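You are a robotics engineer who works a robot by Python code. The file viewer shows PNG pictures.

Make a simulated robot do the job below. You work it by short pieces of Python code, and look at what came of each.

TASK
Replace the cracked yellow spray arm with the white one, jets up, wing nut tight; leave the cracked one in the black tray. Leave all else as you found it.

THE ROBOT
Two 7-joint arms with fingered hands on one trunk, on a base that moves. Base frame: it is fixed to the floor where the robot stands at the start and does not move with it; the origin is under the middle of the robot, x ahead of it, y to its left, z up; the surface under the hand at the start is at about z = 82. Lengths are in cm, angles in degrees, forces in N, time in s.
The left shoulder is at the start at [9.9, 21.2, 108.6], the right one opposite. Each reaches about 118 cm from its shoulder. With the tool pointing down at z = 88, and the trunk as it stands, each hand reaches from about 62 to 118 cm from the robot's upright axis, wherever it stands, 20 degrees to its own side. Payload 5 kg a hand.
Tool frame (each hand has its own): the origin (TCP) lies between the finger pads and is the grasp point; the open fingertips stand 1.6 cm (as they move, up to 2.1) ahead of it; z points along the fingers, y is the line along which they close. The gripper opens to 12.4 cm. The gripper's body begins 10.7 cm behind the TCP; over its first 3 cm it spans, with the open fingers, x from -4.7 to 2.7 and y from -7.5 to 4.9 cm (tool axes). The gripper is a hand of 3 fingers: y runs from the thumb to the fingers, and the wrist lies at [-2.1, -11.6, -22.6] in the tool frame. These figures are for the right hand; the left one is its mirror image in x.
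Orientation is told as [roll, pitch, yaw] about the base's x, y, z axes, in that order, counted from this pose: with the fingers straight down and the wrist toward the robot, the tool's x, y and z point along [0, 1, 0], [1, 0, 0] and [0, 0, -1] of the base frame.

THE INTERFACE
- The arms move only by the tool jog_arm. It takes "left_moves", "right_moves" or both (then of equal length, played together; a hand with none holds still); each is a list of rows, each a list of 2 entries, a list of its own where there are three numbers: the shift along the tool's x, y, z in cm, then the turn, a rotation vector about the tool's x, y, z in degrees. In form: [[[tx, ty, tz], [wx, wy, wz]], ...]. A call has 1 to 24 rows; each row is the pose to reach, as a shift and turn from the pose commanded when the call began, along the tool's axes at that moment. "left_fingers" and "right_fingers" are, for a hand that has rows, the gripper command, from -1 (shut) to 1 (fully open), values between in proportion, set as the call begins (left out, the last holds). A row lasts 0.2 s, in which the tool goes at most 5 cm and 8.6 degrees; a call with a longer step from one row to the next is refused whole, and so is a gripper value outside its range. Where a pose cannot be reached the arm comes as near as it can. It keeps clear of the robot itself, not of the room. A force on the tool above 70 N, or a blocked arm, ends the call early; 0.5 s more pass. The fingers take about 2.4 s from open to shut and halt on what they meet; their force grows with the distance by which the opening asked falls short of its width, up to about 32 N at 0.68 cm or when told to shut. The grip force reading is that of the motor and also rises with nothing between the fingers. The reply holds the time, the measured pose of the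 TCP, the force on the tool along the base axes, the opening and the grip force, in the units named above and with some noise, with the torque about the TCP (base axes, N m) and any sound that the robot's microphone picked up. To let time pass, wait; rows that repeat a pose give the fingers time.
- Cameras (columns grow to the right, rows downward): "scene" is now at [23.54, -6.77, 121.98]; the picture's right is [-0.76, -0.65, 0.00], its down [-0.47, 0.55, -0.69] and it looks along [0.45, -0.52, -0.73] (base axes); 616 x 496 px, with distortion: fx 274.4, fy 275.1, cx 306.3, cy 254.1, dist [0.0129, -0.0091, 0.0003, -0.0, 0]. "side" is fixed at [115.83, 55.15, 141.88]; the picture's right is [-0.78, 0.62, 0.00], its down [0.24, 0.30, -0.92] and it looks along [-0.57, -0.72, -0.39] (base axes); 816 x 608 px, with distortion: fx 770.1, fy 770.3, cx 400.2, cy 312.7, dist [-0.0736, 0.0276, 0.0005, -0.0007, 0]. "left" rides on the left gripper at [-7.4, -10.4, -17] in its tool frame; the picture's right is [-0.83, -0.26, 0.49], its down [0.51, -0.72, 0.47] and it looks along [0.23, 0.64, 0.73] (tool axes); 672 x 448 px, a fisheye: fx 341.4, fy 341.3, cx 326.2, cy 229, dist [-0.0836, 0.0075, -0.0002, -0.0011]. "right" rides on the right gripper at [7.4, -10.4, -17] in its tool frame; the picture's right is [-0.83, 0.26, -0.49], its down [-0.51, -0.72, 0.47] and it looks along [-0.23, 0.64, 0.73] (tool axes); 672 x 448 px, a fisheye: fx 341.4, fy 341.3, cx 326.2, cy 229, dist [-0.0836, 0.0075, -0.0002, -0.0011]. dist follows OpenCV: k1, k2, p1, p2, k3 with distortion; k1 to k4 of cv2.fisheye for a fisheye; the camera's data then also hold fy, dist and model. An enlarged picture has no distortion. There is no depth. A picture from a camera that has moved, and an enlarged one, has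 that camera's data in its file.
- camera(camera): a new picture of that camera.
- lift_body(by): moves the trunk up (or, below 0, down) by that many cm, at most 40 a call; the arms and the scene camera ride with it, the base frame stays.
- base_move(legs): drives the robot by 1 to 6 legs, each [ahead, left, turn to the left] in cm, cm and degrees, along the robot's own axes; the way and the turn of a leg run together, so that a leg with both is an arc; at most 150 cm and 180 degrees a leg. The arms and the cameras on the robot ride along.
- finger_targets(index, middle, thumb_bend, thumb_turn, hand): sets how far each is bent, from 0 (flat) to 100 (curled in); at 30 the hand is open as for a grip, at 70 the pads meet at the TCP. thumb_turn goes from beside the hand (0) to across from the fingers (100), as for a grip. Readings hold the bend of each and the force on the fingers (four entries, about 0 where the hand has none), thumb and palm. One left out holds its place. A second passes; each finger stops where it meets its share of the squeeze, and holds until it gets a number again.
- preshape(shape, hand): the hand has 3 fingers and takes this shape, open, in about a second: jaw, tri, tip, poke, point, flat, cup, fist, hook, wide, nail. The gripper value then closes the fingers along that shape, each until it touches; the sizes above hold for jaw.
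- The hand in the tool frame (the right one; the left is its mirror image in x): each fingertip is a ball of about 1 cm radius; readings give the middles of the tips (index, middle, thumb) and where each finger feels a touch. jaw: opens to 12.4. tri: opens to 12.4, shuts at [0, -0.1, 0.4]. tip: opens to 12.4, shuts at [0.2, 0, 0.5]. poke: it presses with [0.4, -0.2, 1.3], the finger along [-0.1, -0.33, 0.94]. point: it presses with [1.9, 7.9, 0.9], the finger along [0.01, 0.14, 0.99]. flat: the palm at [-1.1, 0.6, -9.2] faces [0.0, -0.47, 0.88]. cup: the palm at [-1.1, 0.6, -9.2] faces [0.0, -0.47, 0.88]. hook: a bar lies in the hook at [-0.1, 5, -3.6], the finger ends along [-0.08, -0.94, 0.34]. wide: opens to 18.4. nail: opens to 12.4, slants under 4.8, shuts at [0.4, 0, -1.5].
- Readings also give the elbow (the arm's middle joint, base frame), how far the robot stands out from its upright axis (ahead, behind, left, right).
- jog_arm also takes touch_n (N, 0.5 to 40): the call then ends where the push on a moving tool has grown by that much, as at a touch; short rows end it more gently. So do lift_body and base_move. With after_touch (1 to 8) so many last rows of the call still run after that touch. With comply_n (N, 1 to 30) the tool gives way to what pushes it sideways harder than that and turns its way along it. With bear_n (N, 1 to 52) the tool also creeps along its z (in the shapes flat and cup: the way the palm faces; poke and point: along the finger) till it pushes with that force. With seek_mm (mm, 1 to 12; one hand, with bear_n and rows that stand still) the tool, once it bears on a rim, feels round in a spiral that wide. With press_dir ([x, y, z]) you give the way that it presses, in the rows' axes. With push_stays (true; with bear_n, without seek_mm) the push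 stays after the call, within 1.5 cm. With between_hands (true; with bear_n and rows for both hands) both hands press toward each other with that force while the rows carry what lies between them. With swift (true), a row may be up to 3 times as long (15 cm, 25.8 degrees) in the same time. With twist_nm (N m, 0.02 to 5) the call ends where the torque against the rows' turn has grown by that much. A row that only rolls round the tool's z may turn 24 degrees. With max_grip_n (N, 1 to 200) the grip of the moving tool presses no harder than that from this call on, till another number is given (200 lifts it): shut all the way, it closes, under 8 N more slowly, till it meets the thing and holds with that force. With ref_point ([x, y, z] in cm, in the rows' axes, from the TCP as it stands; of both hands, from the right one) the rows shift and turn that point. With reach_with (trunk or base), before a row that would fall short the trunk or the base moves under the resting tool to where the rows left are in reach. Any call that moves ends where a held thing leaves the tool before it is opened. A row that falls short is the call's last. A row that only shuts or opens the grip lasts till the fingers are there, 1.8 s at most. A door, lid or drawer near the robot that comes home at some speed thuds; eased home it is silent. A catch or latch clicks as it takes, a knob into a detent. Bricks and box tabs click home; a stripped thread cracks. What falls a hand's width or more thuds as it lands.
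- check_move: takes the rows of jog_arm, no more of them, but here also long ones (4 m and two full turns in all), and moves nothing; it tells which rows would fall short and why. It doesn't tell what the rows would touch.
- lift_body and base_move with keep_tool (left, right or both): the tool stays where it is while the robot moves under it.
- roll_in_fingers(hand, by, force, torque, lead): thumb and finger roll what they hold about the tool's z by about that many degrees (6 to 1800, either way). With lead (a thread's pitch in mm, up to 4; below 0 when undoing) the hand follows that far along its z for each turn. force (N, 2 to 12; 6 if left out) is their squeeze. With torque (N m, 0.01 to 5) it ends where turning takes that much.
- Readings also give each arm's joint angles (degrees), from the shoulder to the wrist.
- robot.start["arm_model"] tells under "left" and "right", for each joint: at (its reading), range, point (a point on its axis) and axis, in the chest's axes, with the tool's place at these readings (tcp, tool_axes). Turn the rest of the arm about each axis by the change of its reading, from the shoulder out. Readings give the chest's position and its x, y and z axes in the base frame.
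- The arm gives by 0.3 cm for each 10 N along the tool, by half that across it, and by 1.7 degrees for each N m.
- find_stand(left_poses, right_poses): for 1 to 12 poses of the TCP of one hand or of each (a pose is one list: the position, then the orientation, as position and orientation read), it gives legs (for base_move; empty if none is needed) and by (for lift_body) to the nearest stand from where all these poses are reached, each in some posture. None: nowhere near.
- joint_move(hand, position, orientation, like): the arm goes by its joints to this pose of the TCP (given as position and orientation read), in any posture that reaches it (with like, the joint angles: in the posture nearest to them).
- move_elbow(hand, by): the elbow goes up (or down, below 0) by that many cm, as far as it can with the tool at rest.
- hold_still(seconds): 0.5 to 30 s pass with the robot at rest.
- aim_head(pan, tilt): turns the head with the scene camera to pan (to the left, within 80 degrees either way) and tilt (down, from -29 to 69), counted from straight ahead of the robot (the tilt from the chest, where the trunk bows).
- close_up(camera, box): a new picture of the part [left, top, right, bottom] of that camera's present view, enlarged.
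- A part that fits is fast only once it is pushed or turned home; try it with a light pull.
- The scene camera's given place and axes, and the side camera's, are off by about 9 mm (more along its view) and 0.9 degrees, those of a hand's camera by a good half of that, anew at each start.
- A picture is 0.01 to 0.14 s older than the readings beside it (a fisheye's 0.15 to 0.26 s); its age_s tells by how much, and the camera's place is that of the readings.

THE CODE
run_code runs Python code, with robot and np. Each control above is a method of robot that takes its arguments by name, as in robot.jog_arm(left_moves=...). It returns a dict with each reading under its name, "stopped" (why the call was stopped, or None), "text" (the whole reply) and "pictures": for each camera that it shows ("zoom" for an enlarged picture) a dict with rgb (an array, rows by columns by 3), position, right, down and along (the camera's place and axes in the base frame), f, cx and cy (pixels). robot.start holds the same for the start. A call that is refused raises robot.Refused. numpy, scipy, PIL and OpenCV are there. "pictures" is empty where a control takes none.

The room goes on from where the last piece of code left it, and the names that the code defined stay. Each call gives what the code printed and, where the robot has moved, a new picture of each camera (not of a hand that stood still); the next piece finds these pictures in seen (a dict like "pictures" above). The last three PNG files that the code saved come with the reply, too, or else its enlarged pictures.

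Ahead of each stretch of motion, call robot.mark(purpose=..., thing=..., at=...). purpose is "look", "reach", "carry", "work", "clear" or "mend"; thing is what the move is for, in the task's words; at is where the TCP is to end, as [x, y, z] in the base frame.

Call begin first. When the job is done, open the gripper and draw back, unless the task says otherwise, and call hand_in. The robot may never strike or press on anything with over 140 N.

Request:
begin()

```text
The code runs in /workdir/runs/start0.
time: 0.0
left_position: [64.07, 1.59, 106.59]
left_orientation: [0.0, 0.0, -0.1]
left_wrist_force: [-0.4, 0.3, -0.5]
left_wrist_torque: [-0.01, 0.0, 0.02]
left_opening: 12.36
left_gripper_force: 0.1
left_shape: jaw
left_bend: [30.0, 30.0, 30.0, 97.0]
left_finger forces: [0.0, 0.1, 0.0, 0.1, 0.0, 0.1]
left_fingertips: [[-0.88, 7.1, 0.36], [1.5, 7.23, 0.58], [-0.02, -7.17, 0.22]]
left_joint angles: [122.3, 30.1, -56.9, 123.2, 63.8, -115.2, 76.7]
left_elbow: [52.71, 42.5, 107.55]
right_position: [44.74, -54.14, 109.91]
right_orientation: [0.0, 0.1, 0.1]
right_wrist_force: [0.2, 0.0, -0.7]
right_wrist_torque: [-0.01, -0.01, 0.02]
right_opening: 12.36
right_gripper_force: 0.0
right_shape: jaw
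right_bend: [30.0, 30.0, 30.0, 97.0]
right_finger forces: [0.0, 0.1, 0.0, 0.1, 0.0, 0.0]
right_fingertips: [[0.86, 7.1, 0.36], [-1.52, 7.19, 0.59], [0.01, -7.22, 0.19]]
right_joint angles: [23.8, 72.2, 65.1, 125.9, 88.9, -108.2, 20.6]
right_elbow: [8.63, -67.73, 97.07]
trunk travel left (down, up): [-27.5, 28.8]
robot x, y, heading: [0.13, -0.12, 0.3]
stands out: [73.5, 29.7, 51.5, 75.7]
chest position: [8.22, -0.07, 109.8]
chest axes: [[0.8074, 0.0, -0.59], [0.0, 1.0, 0.0], [0.59, 0.0, 0.8074]]
head pan, tilt: [-49.7, 46.6]
at 0 s; pictures: scene, right, left, side
```

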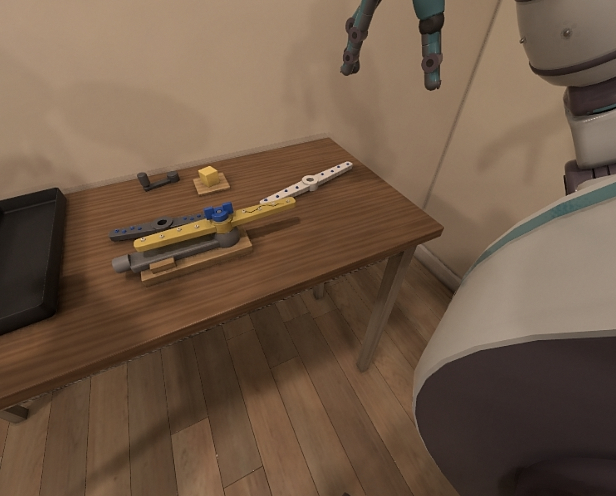

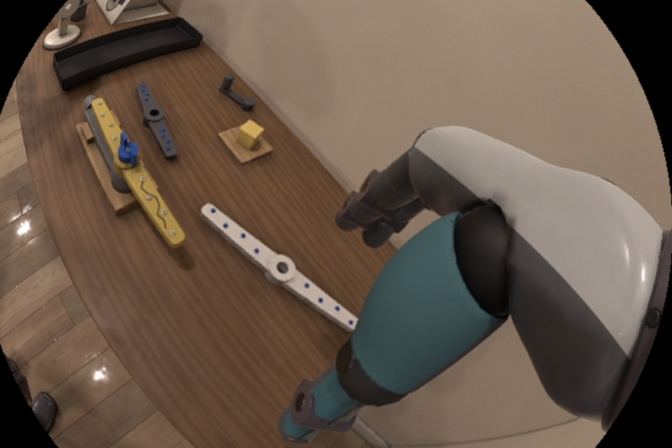

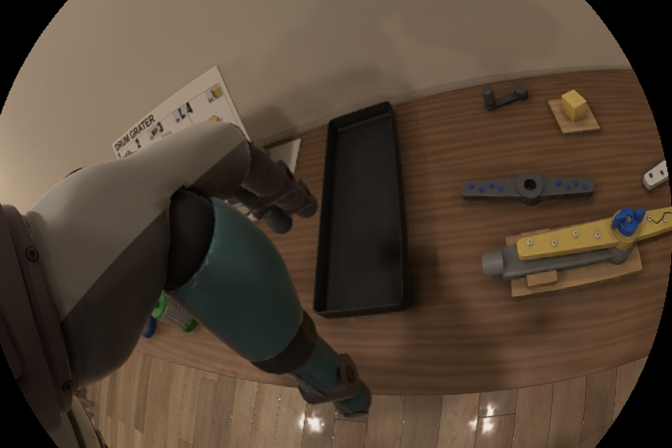

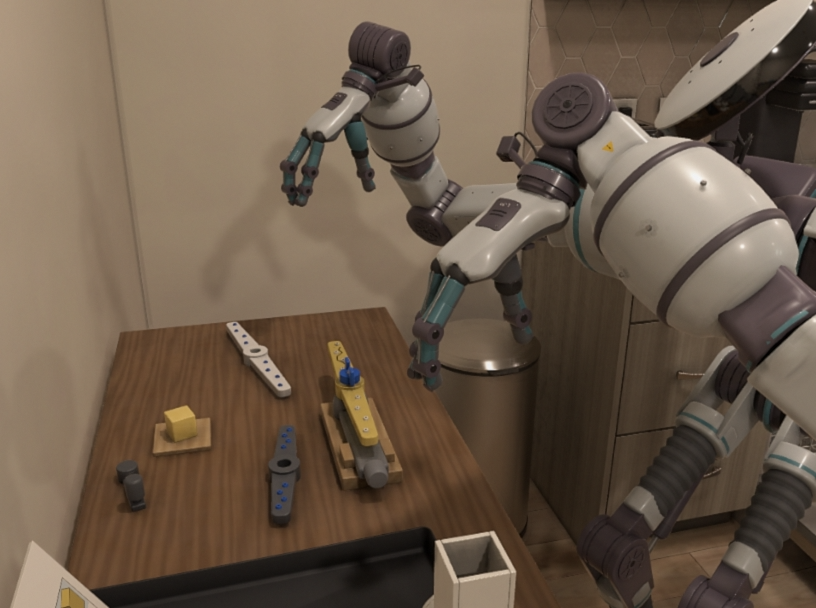

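```python
import numpy as np, cv2
from PIL import Image
print(robot.start.keys())
print({k:(v.keys()) for k,v in robot.start['pictures'].items()})
for k,v in robot.start['pictures'].items():
    print(k,{kk:vv for kk,vv in v.items() if kk!='rgb'})
z1=robot.close_up(camera='scene',box=[100,150,360,310])
z2=robot.close_up(camera='side',box=[200,310,440,500])
z3=robot.close_up(camera='right',box=[60,80,260,260])
for z in (z1,z2,z3):
    print({kk:(vv if kk!='rgb' else vv.shape) for kk,vv in z['pictures']['zoom'].items()})
```

```text
dict_keys(['stopped', 'text', 'time', 'left_position', 'left_orientation', 'left_wrist_force', 'left_wrist_torque', 'left_opening', 'left_gripper_force', 'left_shape', 'left_bend', 'left_finger forces', 'left_fingertips', 'left_joint angles', 'left_elbow', 'right_position', 'right_orientation', 'right_wrist_force', 'right_wrist_torque', 'right_opening', 'right_gripper_force', 'right_shape', 'right_bend', 'right_finger forces', 'right_fingertips', 'right_joint angles', 'right_elbow', 'trunk travel left (down, up)', 'robot x, y, heading', 'stands out', 'chest position', 'chest axes', 'head pan, tilt', 'pictures', 'arm_model'])
{'scene': dict_keys(['position', 'right', 'down', 'along', 'f', 'cx', 'cy', 'fy', 'dist', 'model', 'age_s', 'rgb']), 'right': dict_keys(['position', 'right', 'down', 'along', 'f', 'cx', 'cy', 'fy', 'dist', 'model', 'age_s', 'rgb']), 'left': dict_keys(['position', 'right', 'down', 'along', 'f', 'cx', 'cy', 'fy', 'dist', 'model', 'age_s', 'rgb']), 'side': dict_keys(['position', 'right', 'down', 'along', 'f', 'cx', 'cy', 'fy', 'dist', 'model', 'age_s', 'rgb'])}
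scene {'position': array([ 23.54,  -6.77, 121.98]), 'right': array([-0.7623, -0.6472,  0.    ]), 'down': array([-0.4699,  0.5535, -0.6876]), 'along': array([ 0.445 , -0.5242, -0.7261]), 'f': 274.4, 'cx': 306.3, 'cy': 254.1, 'fy': 275.1, 'dist': array([ 0.0129, -0.0091,  0.0003, -0.    ,  0.    ]), 'model': 'radial', 'age_s': 0.026}
right {'position': array([ 34.24, -46.86, 127.08]), 'right': array([ 0.2621, -0.8308,  0.491 ]), 'down': array([-0.7215, -0.5066, -0.4722]), 'along': array([ 0.641 , -0.2305, -0.7321]), 'f': 341.4, 'cx': 326.2, 'cy': 229.0, 'fy': 341.3, 'dist': array([-0.0836,  0.0075, -0.0002, -0.0011]), 'model': 'fisheye', 'age_s': 0.235}
left {'position': array([ 53.52,  -5.85, 123.36]), 'right': array([-0.2621, -0.83  , -0.4923]), 'down': array([-0.7207,  0.5076, -0.4721]), 'along': array([ 0.6418,  0.2311, -0.7312]), 'f': 341.4, 'cx': 326.2, 'cy': 229.0, 'fy': 341.3, 'dist': array([-0.0836,  0.0075, -0.0002, -0.0011]), 'model': 'fisheye', 'age_s': 0.202}
side {'position': array([115.83,  55.15, 141.88]), 'right': array([-0.7841,  0.6207,  0.    ]), 'down': array([ 0.2399,  0.303 , -0.9223]), 'along': array([-0.5725, -0.7231, -0.3865]), 'f': 770.1, 'cx': 400.2, 'cy': 312.7, 'fy': 770.3, 'dist': array([-0.0736,  0.0276,  0.0005, -0.0007,  0.    ]), 'model': 'radial', 'age_s': 0.038}
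{'position': array([ 23.54,  -6.77, 121.98]), 'right': array([-0.7623, -0.6472,  0.    ]), 'down': array([-0.4699,  0.5535, -0.6876]), 'along': array([ 0.445 , -0.5242, -0.7261]), 'f': 652.3, 'cx': 488.4, 'cy': 307.1, 'age_s': 0.026, 'rgb': (500, 616, 3)}
{'position': array([115.83,  55.15, 141.88]), 'right': array([-0.7841,  0.6207,  0.    ]), 'down': array([ 0.2399,  0.303 , -0.9223]), 'along': array([-0.5725, -0.7231, -0.3865]), 'f': 2435.6, 'cx': 663.8, 'cy': 8.6, 'age_s': 0.038, 'rgb': (606, 816, 3)}
{'position': array([ 34.24, -46.86, 127.08]), 'right': array([ 0.2621, -0.8308,  0.491 ]), 'down': array([-0.7215, -0.5066, -0.4722]), 'along': array([ 0.641 , -0.2305, -0.7321]), 'f': 636.0, 'cx': 797.4, 'cy': 519.0, 'age_s': 0.235, 'rgb': (672, 672, 3)}
at 0 s; pictures: 002_zoom.png, 003_zoom.png, 004_zoom.png
```

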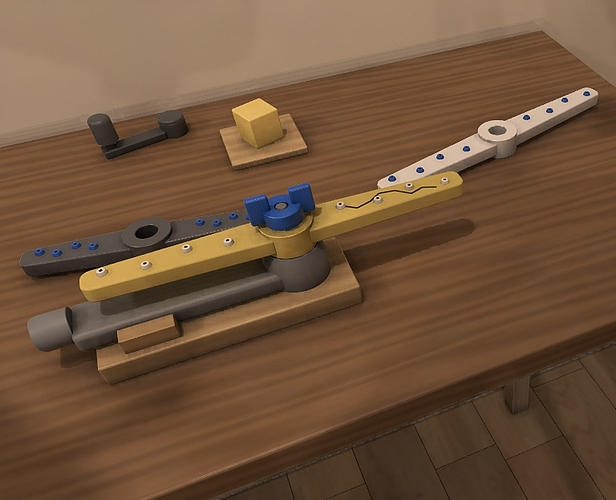

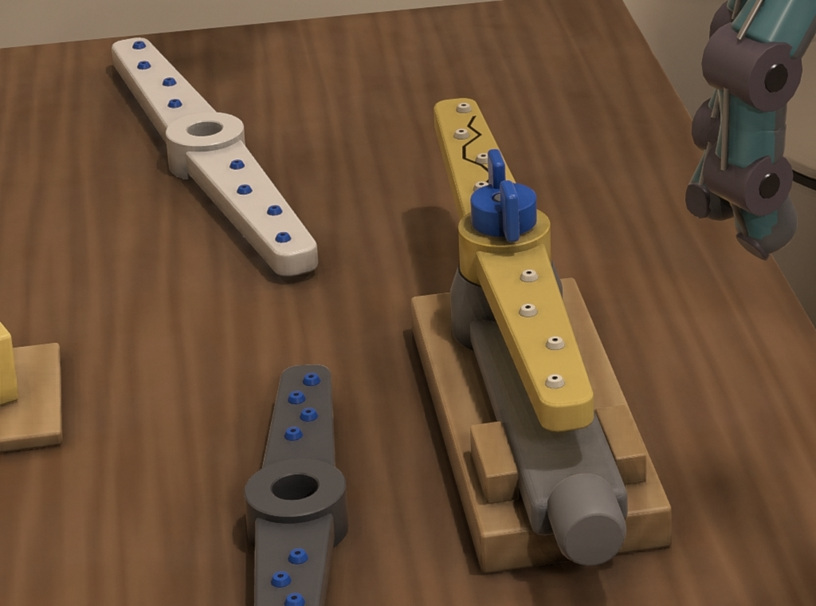

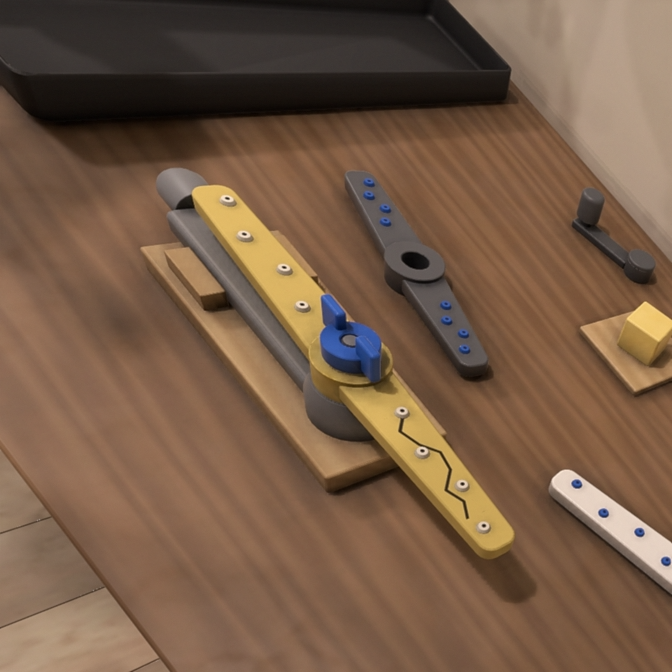

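```python
S0=robot.start['pictures']
def ray(c,u,v):
    f=c['f']; fy=c.get('fy',f)
    if 'dist' in c and c.get('model') in ('radial','fisheye'):
        K=np.array([[f,0,c['cx']],[0,fy,c['cy']],[0,0,1.]])
        p=np.array([[[u,v]]],float)
        if c['model']=='fisheye':
            x,y=cv2.fisheye.undistortPoints(p,K,np.array(c['dist'],float))[0,0]
        else:
            x,y=cv2.undistortPoints(p,K,np.array(c['dist'],float))[0,0]
    else:
        x=(u-c['cx'])/f; y=(v-c['cy'])/fy
    d=np.array(c['along'])+x*np.array(c['right'])+y*np.array(c['down'])
    return np.array(c['position'],float),d/np.linalg.norm(d)
def proj(c,P):
    P=np.atleast_2d(np.array(P,float))
    R=np.array([c['right'],c['down'],c['along']])
    q=(P-np.array(c['position']))@R.T
    f=c['f']; fy=c.get('fy',f)
    K=np.array([[f,0,c['cx']],[0,fy,c['cy']],[0,0,1.]])
    if 'dist' in c and c.get('model')=='fisheye':
        return cv2.fisheye.projectPoints(q[None],np.zeros(3),np.zeros(3),K,np.array(c['dist'],float))[0][0]
    d=np.array(c['dist'],float) if 'dist' in c else np.zeros(5)
    return cv2.projectPoints(q,np.zeros(3),np.zeros(3),K,d)[0][:,0]
def tri(obs):
    A=np.zeros((3,3));b=np.zeros(3);rs=[]
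    for c,u,v in obs:
        o,d=ray(c,u,v);M=np.eye(3)-np.outer(d,d);A+=M;b+=M@o;rs.append((o,M))
    P=np.linalg.solve(A,b)
    return P,[float(np.linalg.norm(M@(P-o))) for o,M in rs]
def onz(c,u,v,z):
    o,d=ray(c,u,v);return o+d*(z-o[2])/d[2]
def zoom(cam,box):
    return robot.close_up(camera=cam,box=[int(round(b)) for b in box])['pictures']['zoom']
ZA={}
ZA['scene']=zoom('scene',[185,185,255,255])
ZA['right']=zoom('right',[90,120,170,200])
ZA['left']=zoom('left',[585,190,671,276])
```

```text
at 0 s; pictures: 005_zoom.png, 006_zoom.png, 007_zoom.png
```

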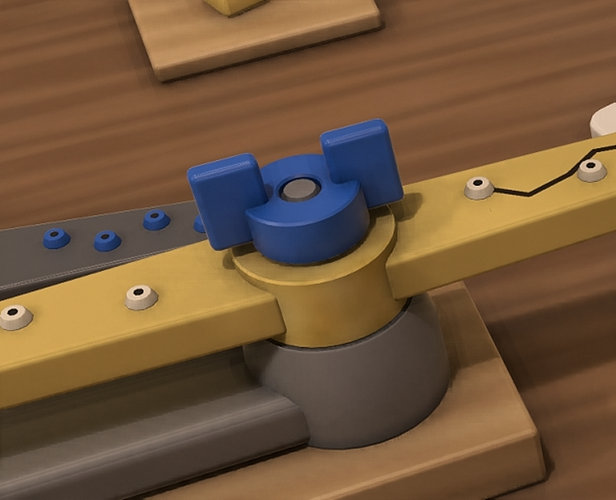

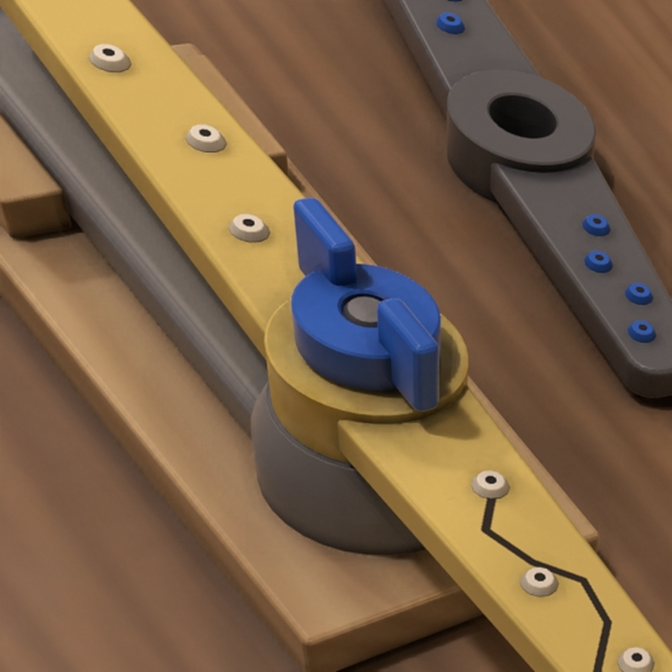

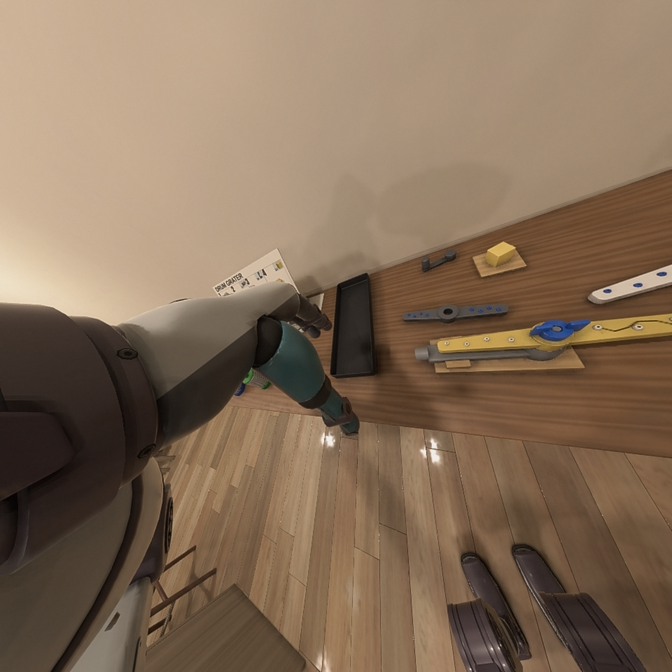

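```python
ZA['side']=zoom('side',[300,335,410,445])
ZA['rightW']=zoom('right',[190,180,370,350])
ZA['leftAll']=zoom('left',[440,130,671,320])
```

```text
at 0 s; pictures: 008_zoom.png, 009_zoom.png, 010_zoom.png
```

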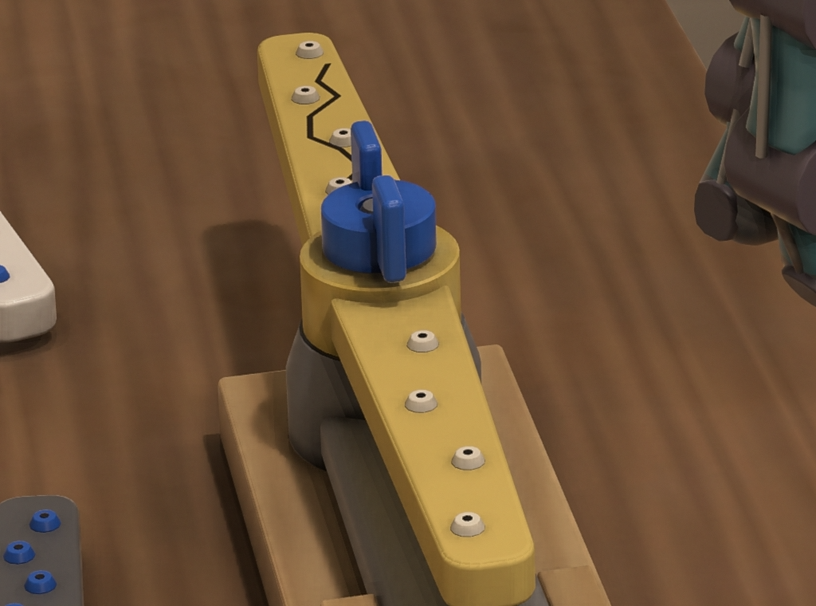

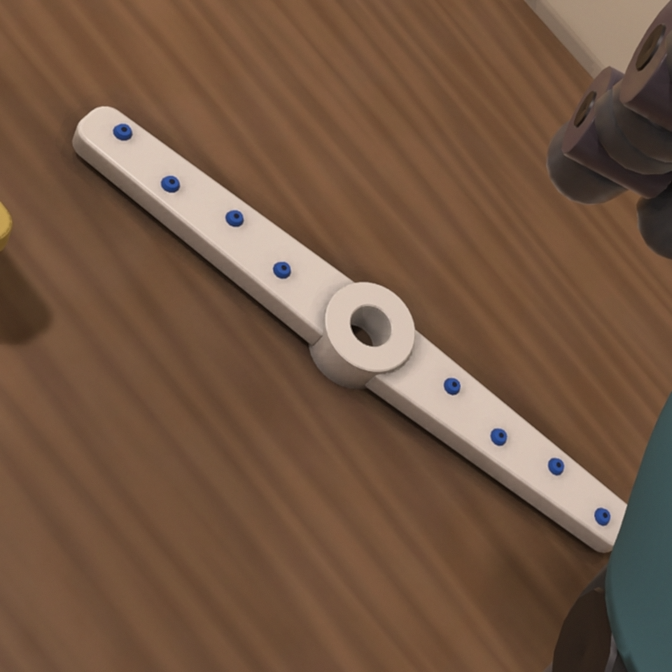

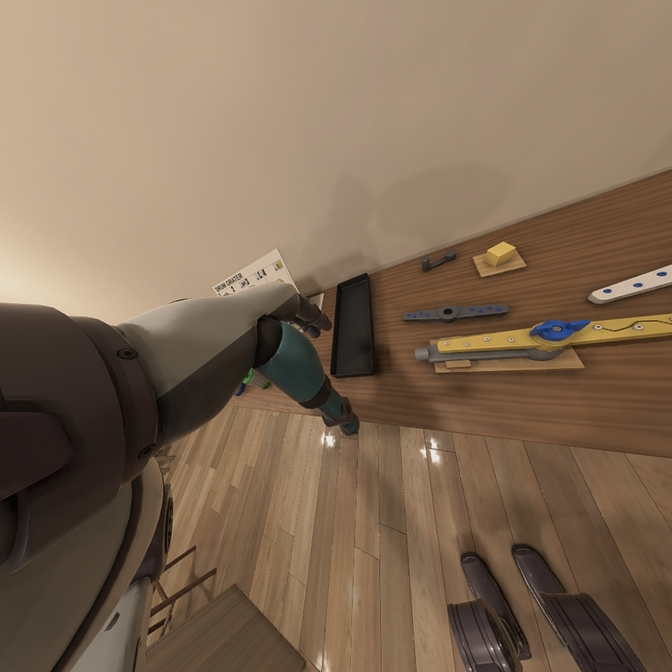

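```python
Z1=z1['pictures']['zoom'];Z2=z2['pictures']['zoom'];Z3=z3['pictures']['zoom']
print('stud',tri([(ZA['scene'],299,188),(ZA['right'],364,310)]),tri([(ZA['scene'],299,188),(ZA['right'],364,310),(ZA['side'],379,206)]))
print('white hub',tri([(Z1,497,130),(ZA['rightW'],370,326),(Z2,205,128)]))
print('grey hub',tri([(Z1,147,232),(Z3,415,260),(Z2,295,486),(S0['left'],530,184)]))
ZB={}
ZB['sceneW']=zoom('scene',[255,145,360,220])
ZB['sceneY']=zoom('scene',[105,190,215,290])
ZB['left1']=zoom('left',[470,160,600,300])
```

```text
stud (array([ 60.6816666 , -27.11899061,  90.64812724]), [0.9072033904052845, 0.9072033904052832]) (array([ 60.29139225, -27.06565542,  90.99096119]), [0.9504000997911659, 0.917836530272168, 0.21893170236810638])
white hub (array([ 61.34155416, -54.94902394,  84.39867782]), [1.4671002050429631, 1.2976124286850534, 0.5557355713352978])
grey hub (array([ 74.85300624, -21.94123079,  84.48933274]), [0.9448430206676559, 0.7999463439692766, 0.3957076559417405, 0.9287933659788035])
at 0 s; pictures: 011_zoom.png, 012_zoom.png, 013_zoom.png
```

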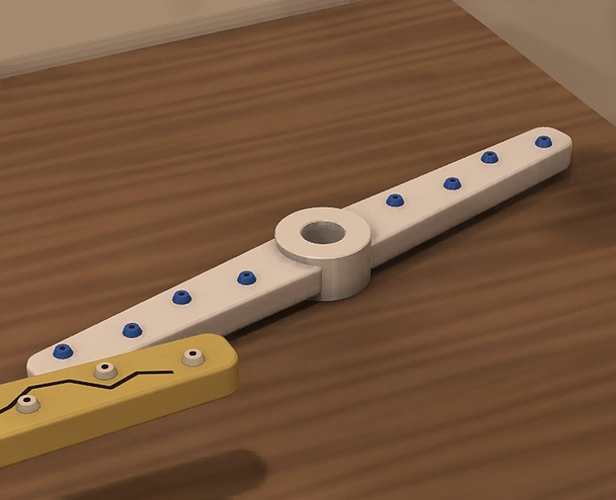

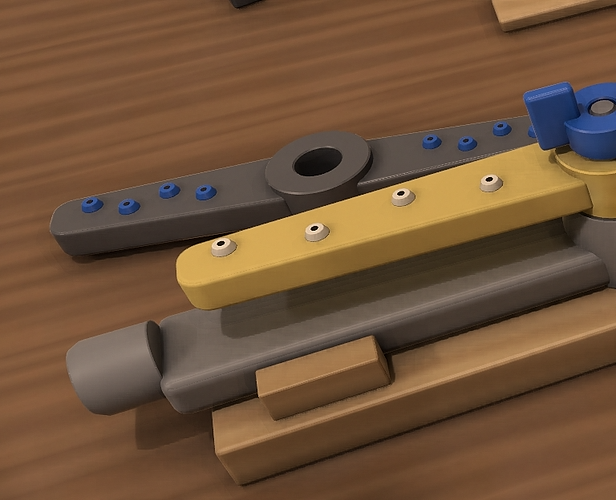

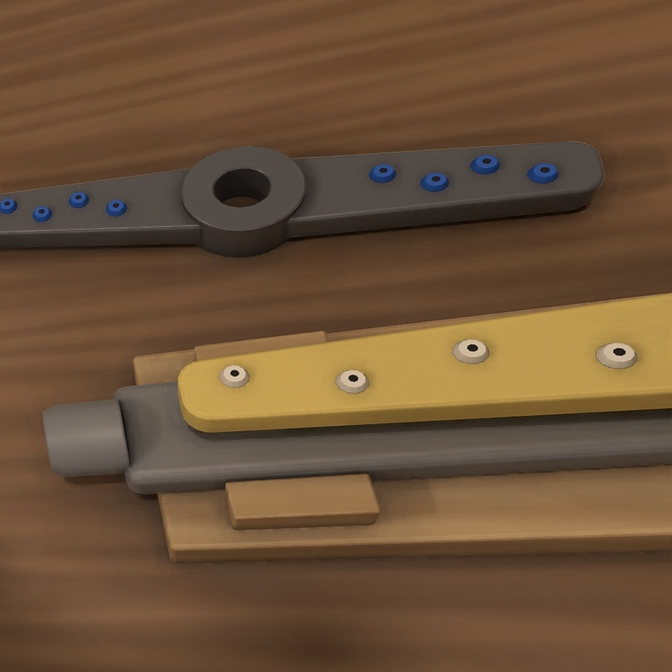

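```python
from scipy.optimize import least_squares
from scipy.spatial.transform import Rotation as Rot
def refine(c,u,v,r=5):
    g=c['rgb'].astype(float).max(2)
    u=int(u);v=int(v)
    x0=max(u-r,0);y0=max(v-r,0)
    p=g[y0:v+r+1,x0:u+r+1]
    p=cv2.GaussianBlur(p,(3,3),0)
    yy,xx=np.mgrid[y0:y0+p.shape[0],x0:x0+p.shape[1]]
    lo=p.min();w=np.clip(lo+0.45*(np.median(p)-lo)-p,0,None)
    return float((w*xx).sum()/w.sum()),float((w*yy).sum()/w.sum())
OBS=[]
def add(cam,c,d,r=4):
    for k,(u,v) in d.items():
        if k[0] in 'YWG' and k[1].isdigit():
            u2,v2=refine(c,u,v,r)
            if abs(u2-u)<2.5 and abs(v2-v)<2.5: u,v=u2,v2
        OBS.append((cam,c,k,u,v))
add('scene',ZB['sceneY'],dict(Y1=(220,243),Y2=(315,228),Y3=(402,194),Y4=(490,180),stud=(602,105),G1=(91,202),G2=(127,204),G3=(169,187),G4=(204,189),gh=(318,161),G5=(430,139),G6=(466,141),G7=(502,126)))
add('scene',ZA['scene'],dict(Y5=(479,183),Y6=(591,166),stud=(299,188)))
add('scene',ZB['sceneW'],dict(Y7=(105,367),Y8=(193,353),W1=(62,348),W2=(131,327),W3=(181,294),W4=(246,275),wh=(323,232),W5=(394,197),W6=(452,180),W7=(489,154),W8=(543,138)))
add('left',ZB['left1'],dict(G1=(7,204),G2=(42,212),G3=(79,198),G4=(116,206),gh=(242,187),G5=(383,170),G6=(435,179),G7=(486,162),G8=(545,170),Y1=(234,373),Y2=(353,378),Y3=(472,348),Y4=(619,352)))
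add('right',ZA['right'],dict(Y2=(108,52),Y3=(205,133),Y4=(248,222),Y5=(490,480),Y6=(539,577),Y7=(637,657),stud=(364,310),gh=(522,116),G4=(450,19),G5=(596,222),G6=(599,258),G7=(639,290),G8=(642,328)))
add('right',Z3,dict(Y1=(227,199),Y8=(484,525),G1=(369,181),G2=(369,194),G3=(385,207)),2)
add('right',ZA['rightW'],dict(W1=(124,131),W2=(172,183),W3=(236,217),W4=(284,269),wh=(370,326),W5=(454,385),W6=(501,436),W7=(558,466),W8=(605,516)))
add('side',ZA['side'],dict(Y8=(309,45),Y7=(305,91),Y6=(343,132),Y5=(340,182),Y4=(422,336),Y3=(421,396),Y2=(468,452),Y1=(467,519),G8=(44,517),G7=(18,548),G6=(39,577)))
add('side',Z2,dict(W8=(139,43),W7=(144,63),W6=(169,80),W5=(175,101),wh=(205,128),W4=(237,162),W3=(244,187),W2=(274,208),W1=(283,235),gh=(295,486),G4=(297,553),G3=(280,577),G2=(294,597),G5=(293,431)),2)
CAMS=['scene','side','left','right']
def corr(cam,c,off):
    # off: per camera 6-vector in the camera's own axes (shift cm, turn rad)
    R=np.array([c['right'],c['down'],c['along']]).T
    U,_,Vt=np.linalg.svd(R);R=U@Vt
    o=off[cam]
    R2=R@Rot.from_rotvec(o[3:]).as_matrix()
    d=dict(c);d['position']=np.array(c['position'])+R@o[:3];d['right'],d['down'],d['along']=R2.T
    return d
def bundle(OBS,extra=None,P0=None):
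    names=sorted({o[2] for o in OBS})
    init={}
    for n in names:
        ob=[(o[1],o[3],o[4]) for o in OBS if o[2]==n]
        init[n]=P0[n] if P0 and n in P0 else (tri(ob)[0] if len(ob)>1 else onz(*ob[0],85))
    def unpack(x):
        off={c:x[6*i:6*i+6] for i,c in enumerate(CAMS)}
        P={n:x[24+3*i:27+3*i] for i,n in enumerate(names)}
        return off,P
    def res(x):
        off,P=unpack(x);r=[];cache={}
        for cam,c,n,u,v in OBS:
            if id(c) not in cache: cache[id(c)]=corr(cam,c,off)
            cc=cache[id(c)]
            q=np.array([cc['right'],cc['down'],cc['along']])@(P[n]-cc['position'])
            e=np.array([q[0]/q[2]*c['f']+c['cx']-u,q[1]/q[2]*c['f']+c['cy']-v])
            r+=list(e/c['f']*q[2]/0.04)
        for cam in CAMS:
            s=1 if cam in('scene','side') else 0.55
            r+=list(off[cam][:3]/(np.array([.45,.45,.7])*s))+list(off[cam][3:]/(np.radians(.55)*s))
        for pre in 'YWG':
            zs=np.array([P[n][2] for n in names if n[0]==pre and n[1].isdigit() and len(n)==2])
            if len(zs): r+=list((zs-zs.mean())/0.04)
        if 'W1' in P and 'G1' in P: r.append((P['wh'][2]-P['gh'][2])/0.05)
        if extra: r+=extra(P)
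        return np.array(r)
    x0=np.concatenate([np.zeros(24)]+[init[n] for n in names])
    s=least_squares(res,x0,loss='soft_l1',f_scale=2.)
    off,P=unpack(s.x)
    return off,P,s
OFF,P,s=bundle(OBS)
np.set_printoptions(precision=2,suppress=True)
print(np.sqrt(np.mean(s.fun**2)))
for c in CAMS: print(c,OFF[c][:3],np.degrees(OFF[c][3:]))
for n in P: print(n,P[n])
```

```text
0.47012874336811217
scene [ 1.16  0.97 -0.17] [0.7  0.54 0.89]
side [-0.24 -0.53  0.18] [-0.2  -0.22  0.33]
left [-0.12  0.07 -0.14] [-0.76  0.23 -0.16]
right [ 0.05 -0.22  0.97] [ 0.13 -0.1   0.54]
G1 [ 80.03 -15.34  84.16]
G2 [ 78.72 -16.24  84.15]
G3 [ 78.41 -17.82  84.15]
G4 [ 77.1  -18.72  84.15]
G5 [ 72.69 -26.62  84.16]
G6 [ 71.37 -27.52  84.15]
G7 [ 71.08 -29.08  84.15]
G8 [ 69.77 -29.98  84.15]
W1 [ 63.93 -42.63  84.18]
W2 [ 62.78 -45.46  84.19]
W3 [ 62.83 -48.52  84.18]
W4 [ 61.7  -51.34  84.18]
W5 [ 60.64 -60.39  84.18]
W6 [ 59.5  -63.23  84.18]
W7 [ 59.56 -66.29  84.18]
W8 [ 58.41 -69.13  84.18]
Y1 [ 66.17 -15.98  89.39]
Y2 [ 64.38 -18.43  89.39]
Y3 [ 63.68 -21.39  89.39]
Y4 [ 61.89 -23.83  89.39]
Y5 [ 58.65 -32.31  89.39]
Y6 [ 56.86 -34.75  89.4 ]
Y7 [ 56.15 -37.71  89.4 ]
Y8 [ 54.36 -40.18  89.4 ]
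gh [ 74.86 -22.67  84.27]
stud [ 60.2  -28.05  90.98]
wh [ 61.13 -55.84  84.29]
at 0 s; pictures: none, as the robot has not moved
```

```python
def C(cam,c): return corr(cam,c,OFF)
sc=C('scene',ZA['scene']);rt=C('right',ZA['right']);sd=C('side',ZA['side'])
# wing top outer corners
print('wing L top outer',tri([(sc,190,172),(rt,305,202),(sd,390,205)]))
print('wing L top inner',tri([(sc,251,157),(rt,343,238),(sd,382,179)]))
print('wing R top inner',tri([(sc,324,135),(rt,389,304),(sd,367,146)]))
print('wing R top outer',tri([(sc,384,123),(rt,428,343),(sd,361,124)]))
print('wing L bottom outer',tri([(sc,216,248),(sd,395,277)]))
for nm,c,pts,z in [('nut top rim side',sd,[(322,207),(436,207)],91.0),('hub top rim side',sd,[(301,256),(459,256)],89.6),('white hub',C('right',ZA['rightW']),[(326,326),(414,328),(351,326),(391,326)],84.29),('white ends',C('right',ZA['rightW']),[(76,132),(110,107),(88,112),(322,335),(352,281)],83.85)]:
    print(nm,[onz(c,u,v,z) for u,v in pts])
ZB['tray']=zoom('left',[290,85,440,335])
ZB['sideT']=zoom('side',[60,480,560,607])
ZB['sceneB']=zoom('scene',[0,120,200,350])
```

```text
wing L top outer (array([ 61.31, -25.9 ,  92.13]), [0.04191849812529953, 0.045559298061034384, 0.024755884278844016])
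wing L top inner (array([ 60.72, -27.19,  92.2 ]), [0.0878832544580171, 0.10070628093943267, 0.04772243737687692])
wing R top inner (array([ 59.9 , -28.95,  92.18]), [0.04231242350615954, 0.06424335171704174, 0.033522500645283754])
wing R top outer (array([ 59.28, -30.24,  92.18]), [0.07806668105836063, 0.09401104057995731, 0.04984898997812525])
wing L bottom outer (array([ 61.21, -25.91,  89.92]), [0.06121428492364627, 0.06121428492362659])
nut top rim side [array([ 61.58, -28.73,  91.  ]), array([ 59.25, -26.84,  91.  ])]
hub top rim side [array([ 62.11, -29.03,  89.6 ]), array([ 58.86, -26.4 ,  89.6 ])]
white hub [array([ 60.07, -54.07,  84.29]), array([ 62.12, -57.72,  84.29]), array([ 60.66, -55.07,  84.29]), array([ 61.64, -56.71,  84.29])]
white ends [array([ 62.82, -41.09,  83.85]), array([ 64.78, -41.61,  83.85]), array([ 64.  , -41.  ,  83.85]), array([ 59.85, -54.15,  83.85]), array([ 63.  , -54.37,  83.85])]
at 0 s; pictures: 014_zoom.png, 015_zoom.png, 016_zoom.png
```

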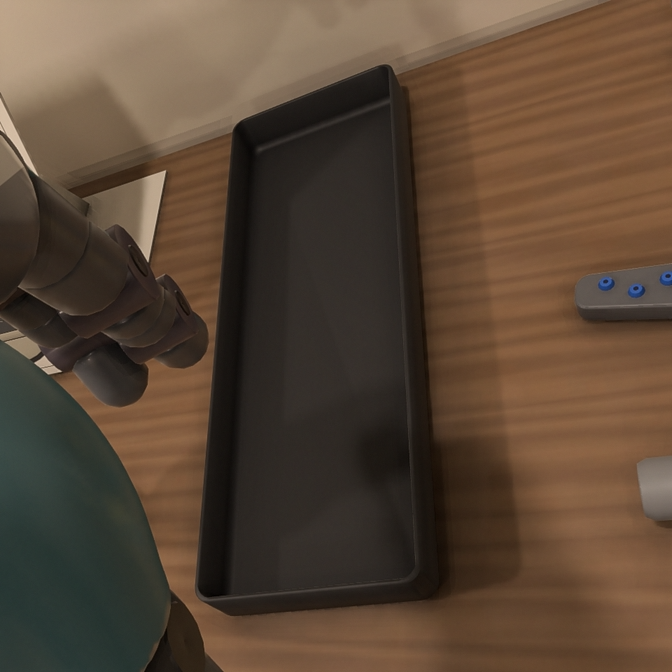

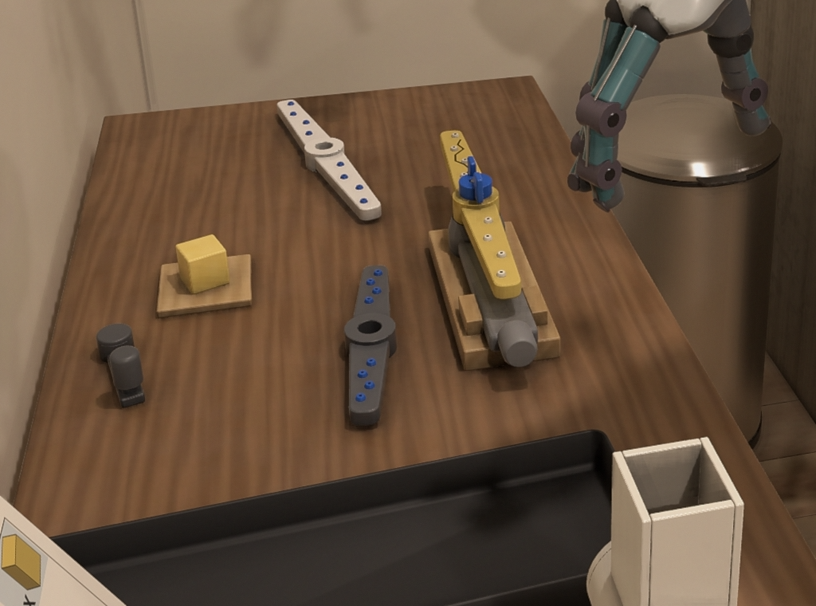

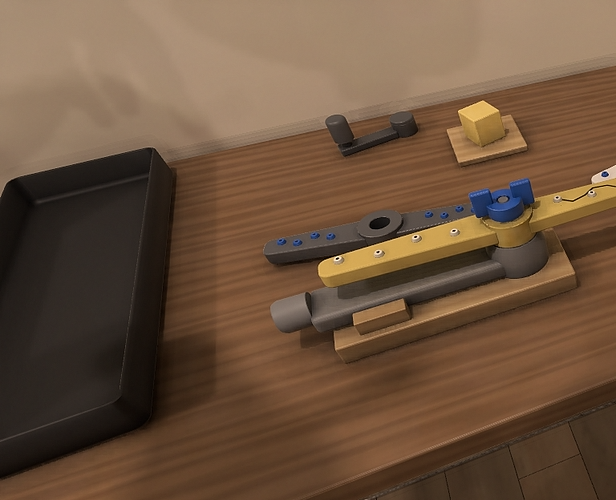

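```python
lt=C('left',ZB['tray']);sT=C('side',ZB['sideT']);sB=C('scene',ZB['sceneB'])
print('tray far right top',tri([(lt,390,66),(sB,152,149)]))
print('tray far left top',tri([(lt,234,125),(sB,8,181)]))
print('tray near right top',tri([(lt,413,579),(sB,116,401),(sT,602,431)]))
zt=tri([(lt,413,579),(sB,116,401),(sT,602,431)])[0][2]
for u,v in [(390,66),(234,125),(413,579),(197,597)]: print(onz(lt,u,v,zt))
print('tray bottom near right',tri([(lt,435,594),(sB,148,424)]))
# table corners
s0=C('scene',S0['scene']);sd0=C('side',S0['side']);l0=C('left',S0['left']);r0=C('right',S0['right'])
print('table far right',tri([(sT,104,116),(C('scene',Z1),541,31)]))
print('table near right',tri([(sT,533,76),(s0,443,228)]))
print('near edge',[onz(s0,u,v,82) for u,v in [(443,228),(250,300),(0,396)]])
print('far edge',[onz(s0,u,v,82) for u,v in [(329,138),(200,165),(70,193)]])
print('board corners',[onz(C('scene',Z1),u,v,83.6) for u,v in [(362,287),(104,365),(334,238)]])
print('board corner tri',tri([(C('scene',Z1),362,287),(C('right',Z3),326,479),(C('side',Z2),574,279)]))
print('board corner bottom',tri([(C('scene',Z1),362,301),(C('right',Z3),332,491)]))
print('cheese board',[onz(C('scene',Z1),u,v,82.7) for u,v in [(231,165),(308,147),(291,113),(220,129)]])
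print('grater top',[onz(sT,u,v,100) for u,v in [(614,451),(706,438),(741,503),(650,516)]], tri([(sT,706,438),(r0,68,5)]))
for k in ['left','right']:
    print(k,robot.start['arm_model'][k])
```

```text
tray far right top (array([104.21, -13.4 ,  85.56]), [0.10862802859449729, 0.10862802859449563])
tray far left top (array([109.58,  -1.69,  85.32]), [0.03294579125911738, 0.03294579125911731])
tray near right top (array([69.51,  0.61, 85.47]), [0.04466694578640856, 0.014511918252687281, 0.058053059179761536])
[104.37 -13.53  85.47]
[109.36  -1.74  85.47]
[69.54  0.58 85.47]
[74.27 12.   85.47]
tray bottom near right (array([69.74,  0.46, 82.05]), [0.025134505340885873, 0.025134505340885828])
table far right (array([ 75.53, -83.77,  82.02]), [0.05996758765848783, 0.059967587658474084])
table near right (array([ 28.28, -61.6 ,  81.94]), [0.024075384295984107, 0.02407538429597225])
near edge [array([ 28.26, -61.48,  82.  ]), array([ 47.05, -21.78,  82.  ]), array([61.63,  9.95, 82.  ])]
far edge [array([ 75.09, -83.44,  82.  ]), array([ 93.48, -44.82,  82.  ]), array([107.1 , -15.14,  82.  ])]
board corners [array([ 55.16, -30.37,  83.6 ]), array([ 63.95, -12.46,  83.6 ]), array([ 61.81, -33.15,  83.6 ])]
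board corner tri (array([ 54.93, -30.1 ,  83.92]), [0.08349604625397361, 0.07239938491090432, 0.04704567386786319])
board corner bottom (array([ 55.26, -30.13,  82.09]), [0.033096280190793206, 0.03309628019077789])
cheese board [array([ 80.28, -34.93,  82.7 ]), array([ 76.68, -42.29,  82.7 ]), array([ 83.91, -45.77,  82.7 ]), array([ 87.34, -38.46,  82.7 ])]
grater top [array([ 81.87,  16.09, 100.  ]), array([ 77.44,  18.33, 100.  ]), array([ 79.54,  22.87, 100.  ]), array([ 83.6 ,  20.76, 100.  ])] (array([76.44, 14.53, 96.78]), [2.109278337905953, 2.109278337905948])
left {'at': [122.25, 30.09, -56.9, 123.15, 63.85, -115.17, 76.74], 'range': [[-66.0, 170.0], [-23.0, 147.0], [-147.0, 147.0], [2.0, 144.0], [-164.0, 164.0], [-115.0, 115.0], [-172.0, 172.0]], 'point': [[2.0, 12.79, 0.0], [2.0, 21.17, 0.0], [12.5, 28.37, 6.63], [37.24, 42.55, 24.55], [34.66, 30.19, 31.84], [24.24, 3.73, 41.5], [29.51, 3.73, 39.91]], 'axis': [[0.0, -1.0, 0.0], [-0.5337, 0.0, 0.8457], [-0.7318, -0.5013, -0.4618], [0.6786, -0.4726, -0.5623], [0.3469, 0.881, -0.3218], [-0.2821, -0.2292, -0.9316], [-0.9571, 0.0, 0.2898]], 'slides': [False, False, False, False, False, False, False], 'tcp': [46.9, 1.6, 30.12], 'tool_axes': [[0.0, 1.0, 0.0001], [0.8074, 0.0, 0.59], [0.59, 0.0001, -0.8074]]}
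right {'at': [23.76, 72.21, 65.07, 125.94, 88.86, -108.21, 20.63], 'range': [[-66.0, 170.0], [-23.0, 147.0], [-147.0, 147.0], [2.0, 144.0], [-164.0, 164.0], [-115.0, 115.0], [-172.0, 172.0]], 'point': [[2.0, -12.8, 0.0], [2.0, -21.17, 0.0], [3.77, -34.84, -4.01], [8.02, -67.72, -9.93], [7.87, -66.35, 4.59], [6.63, -56.3, 32.86], [11.89, -56.3, 31.26]], 'axis': [[0.0, -1.0, 0.0], [-0.9153, 0.0, -0.4029], [0.1231, -0.9522, -0.2796], [-0.9917, -0.1288, 0.002], [-0.0415, 0.3346, 0.9414], [0.1022, -0.9359, 0.3371], [0.9571, 0.0001, -0.2898]], 'slides': [False, False, False, False, False, False, False], 'tcp': [29.28, -54.16, 21.48], 'tool_axes': [[-0.0001, 1.0, 0.0], [0.8074, 0.0001, 0.59], [0.59, 0.0001, -0.8074]]}
at 0 s; pictures: none, as the robot has not moved
```

```python
R0=np.array([[0,1,0],[1,0,0],[0,0,-1.]]).T
def Rof(o): return Rot.from_euler('xyz',o,degrees=True).as_matrix()@R0
def Oof(R): return Rot.from_matrix(R@R0.T).as_euler('xyz',degrees=True)
LAST=robot.start
def pose(h,r=None):
    r=r or LAST
    return np.array(r[h+'_position'],float),Rof(r[h+'_orientation'])
def rows_from(p0,R0_,poses):
    out=[]
    for p,R in poses:
        out.append([list(map(float,R0_.T@(np.array(p)-p0))),list(map(float,np.degrees(Rot.from_matrix(R0_.T@R).as_rotvec())))])
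    return out
NUT=np.array([60.2,-28.05,91.0])
for h in ['left','right']:
    p0,Rr=pose(h)
    for sgn in (1,-1):
        ys=[-25+sgn*15*i for i in range(0,11)]
        rows=rows_from(p0,Rr,[(NUT+[0,0,10],Rof([0,0,-25]))]+[(NUT,Rof([0,0,y])) for y in ys])
        r=robot.check_move(**{h+'_moves':rows})
        print(h,ys);print(r['text'])
```

```text
left [-25, -10, 5, 20, 35, 50, 65, 80, 95, 110, 125]
left hand would fall short: row 11, 12 (row 11: joint 2, 7 at its end (1 is at the shoulder); short by 0.1 cm and 14.0 degrees; another posture of the arm reaches the last pose; with reach_with the robot looks for a place from which the rows are in reach)
left fingertips at the last pose, as now bent (base frame): [[56.7, -21.7, 90.5], [54.6, -23.1, 90.4], [64.2, -33.9, 90.7]]
left [-25, -40, -55, -70, -85, -100, -115, -130, -145, -160, -175]
every row is in reach
left fingertips at the last pose, as now bent (base frame): [[52.9, -27.8, 90.5], [53.1, -30.3, 90.4], [67.3, -27.4, 90.7]]
right [-25, -10, 5, 20, 35, 50, 65, 80, 95, 110, 125]
every row is in reach
right fingertips at the last pose, as now bent (base frame): [[55.3, -22.8, 90.6], [57.3, -21.3, 90.5], [64.3, -34.0, 90.8]]
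right [-25, -40, -55, -70, -85, -100, -115, -130, -145, -160, -175]
right hand would fall short: row 9, 10, 11, 12 (row 9: joint 2, 7 at its end (1 is at the shoulder); short by 0.1 cm and 15.0 degrees; another posture of the arm reaches the last pose; with reach_with the robot looks for a place from which the rows are in reach)
right fingertips at the last pose, as now bent (base frame): [[53.1, -29.6, 90.6], [52.8, -27.1, 90.5], [67.3, -27.5, 90.8]]
at 0 s; pictures: scene, side
```

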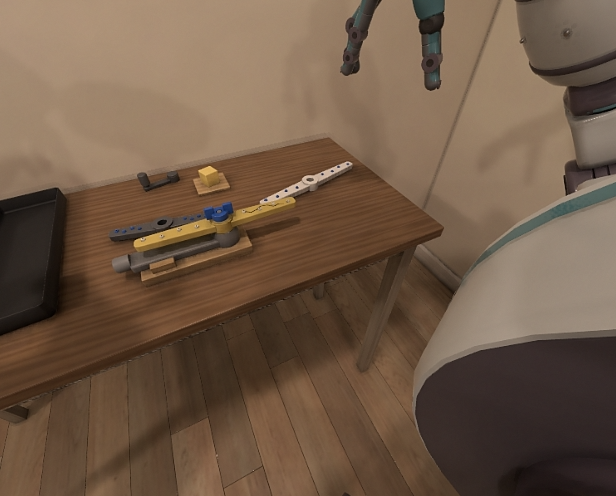

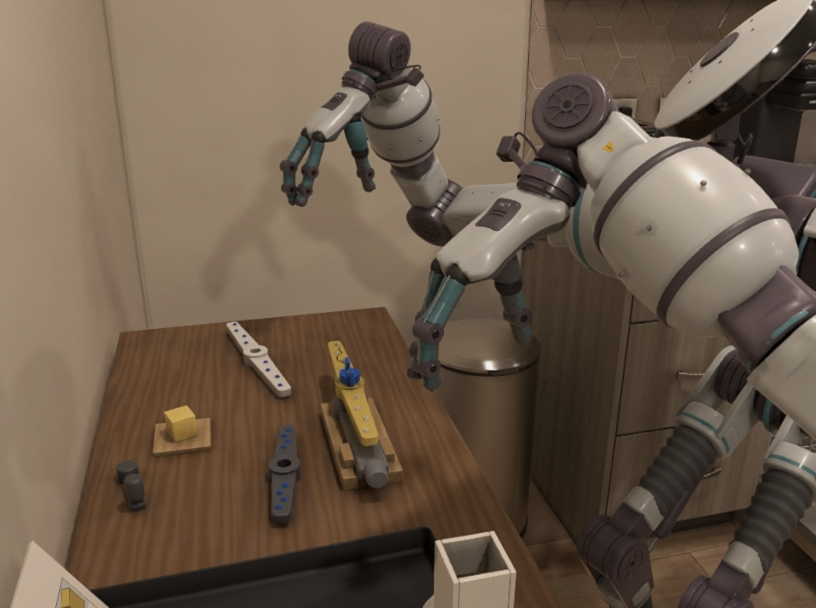

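```python
from scipy.spatial.transform import Slerp
from scipy.interpolate import CubicSpline, PchipInterpolator
CMD={h:pose(h) for h in('left','right')}
def grip(op): return float(np.clip(op/6.2-1,-1,1))
def path(h,wps,step=4.0,astep=7.5,n=None,ease=True):
    """wps: list of (pos, yaw); tool straight down. Smooth path from the commanded pose."""
    p0,Rr=CMD[h];y0=YAW[h]
    Q=np.array([list(p0)+[y0]]+[list(p)+[y] for p,y in wps],float)
    d=np.maximum(np.linalg.norm(np.diff(Q[:,:3],axis=0),axis=1)/step,np.abs(np.diff(Q[:,3]))/astep)
    t=np.concatenate([[0],np.cumsum(np.maximum(d,1e-3))])
    f=PchipInterpolator(t,Q,axis=0) if len(Q)>2 else (lambda s: Q[0]+np.outer(s/t[-1],Q[1]-Q[0]))
    N=n or max(1,int(np.ceil(t[-1]*(1.15 if ease else 1))))
    while True:
        u=np.arange(N+1)/N
        if ease: u=0.6*u+0.4*(0.5-0.5*np.cos(np.pi*u))
        q=f(u*t[-1])
        ok=np.linalg.norm(np.diff(q[:,:3],axis=0),axis=1).max()<4.9 and np.abs(np.diff(q[:,3])).max()<8.4
        if ok or n: break
        N+=1
    return q[1:]
YAW={'left':-0.1,'right':0.1}
def show(r,hs=('left','right')):
    print('t',r['time'],'stopped',r['stopped'])
    for h in hs:
        print(h,r[h+'_position'],r[h+'_orientation'],'F',r[h+'_wrist_force'],'T',r[h+'_wrist_torque'],'open',r[h+'_opening'],'gf',r[h+'_gripper_force'],'ff',r[h+'_finger forces'])
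        print('   tips',r[h+'_fingertips'],'j',r[h+'_joint angles'],'elbow',r[h+'_elbow'])
    for l in r['text'].split('\n'):
        if not any(l.startswith(k) for k in('left_','right_','time','trunk','robot x','stands','chest','head')): print('  |',l)
def play(qs,fingers=None,check=False,quiet=False,**kw):
    global LAST
    a={}
    for h,q in qs.items():
        a[h+'_moves']=rows_from(*CMD[h],[(x[:3],Rof([0,0,x[3]])) for x in q])
    if check:
        print(robot.check_move(**a)['text']);return
    for h,g in (fingers or {}).items(): a[h+'_fingers']=g
    r=robot.jog_arm(**a,**kw);LAST=r
    for h,q in qs.items():
        if r['stopped'] or 'bear_n' in kw or 'comply_n' in kw:
            CMD[h]=pose(h,r);y=r[h+'_orientation'][2];YAW[h]=y+360*round((q[-1][3]-y)/360)
        else:
            CMD[h]=(np.array(q[-1][:3]),Rof([0,0,q[-1][3]]));YAW[h]=q[-1][3]
    if not quiet: show(r,qs.keys())
    return r
def tipsW(h,r=None):
    r=r or LAST;p,R=pose(h,r);return p+np.array(r[h+'_fingertips'])@R.T
def axis_to_tcp(h,c,yaw,dx=0.2,dy=0.0):
    R=Rof([0,0,yaw]);s=1 if h=='left' else -1
    return np.array(c,float)-R@np.array([s*dx,dy,0])
tgt=axis_to_tcp('left',[60.2,-28.05,95.5],-25)
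q=path('left',[([61.5,-17,103],-15),(tgt,-25)])
print(len(q));play({'left':q},check=True)
robot.mark(purpose='reach',thing='wing nut',at=list(map(float,tgt)))
r=play({'left':q},{'left':grip(5.5)})
```

```text
10
every row is in reach
left fingertips at the last pose, as now bent (base frame): [[66.1, -32.0, 95.0], [67.2, -29.8, 94.9], [53.5, -25.2, 95.2]]
t 2.6 stopped None
left [59.94, -28.2, 95.42] [-0.1, 0.1, -24.8] F [0.9, -0.3, 0.4] T [-0.03, 0.03, -0.01] open 5.37 gf 0.1 ff [0.0, 0.0, 0.0, 0.0, 0.0, 0.0]
   tips [[-0.74, 3.71, 0.5], [1.47, 3.66, 0.47], [0.0, -3.78, 0.33]] j [131.3, 5.2, -82.9, 108.6, 61.2, -88.0, 78.1] elbow [57.84, 21.9, 113.07]
  | left joints allow a turn about the tool's z of: [220.0, -120.0]
at 3 s; pictures: scene, left, side
```

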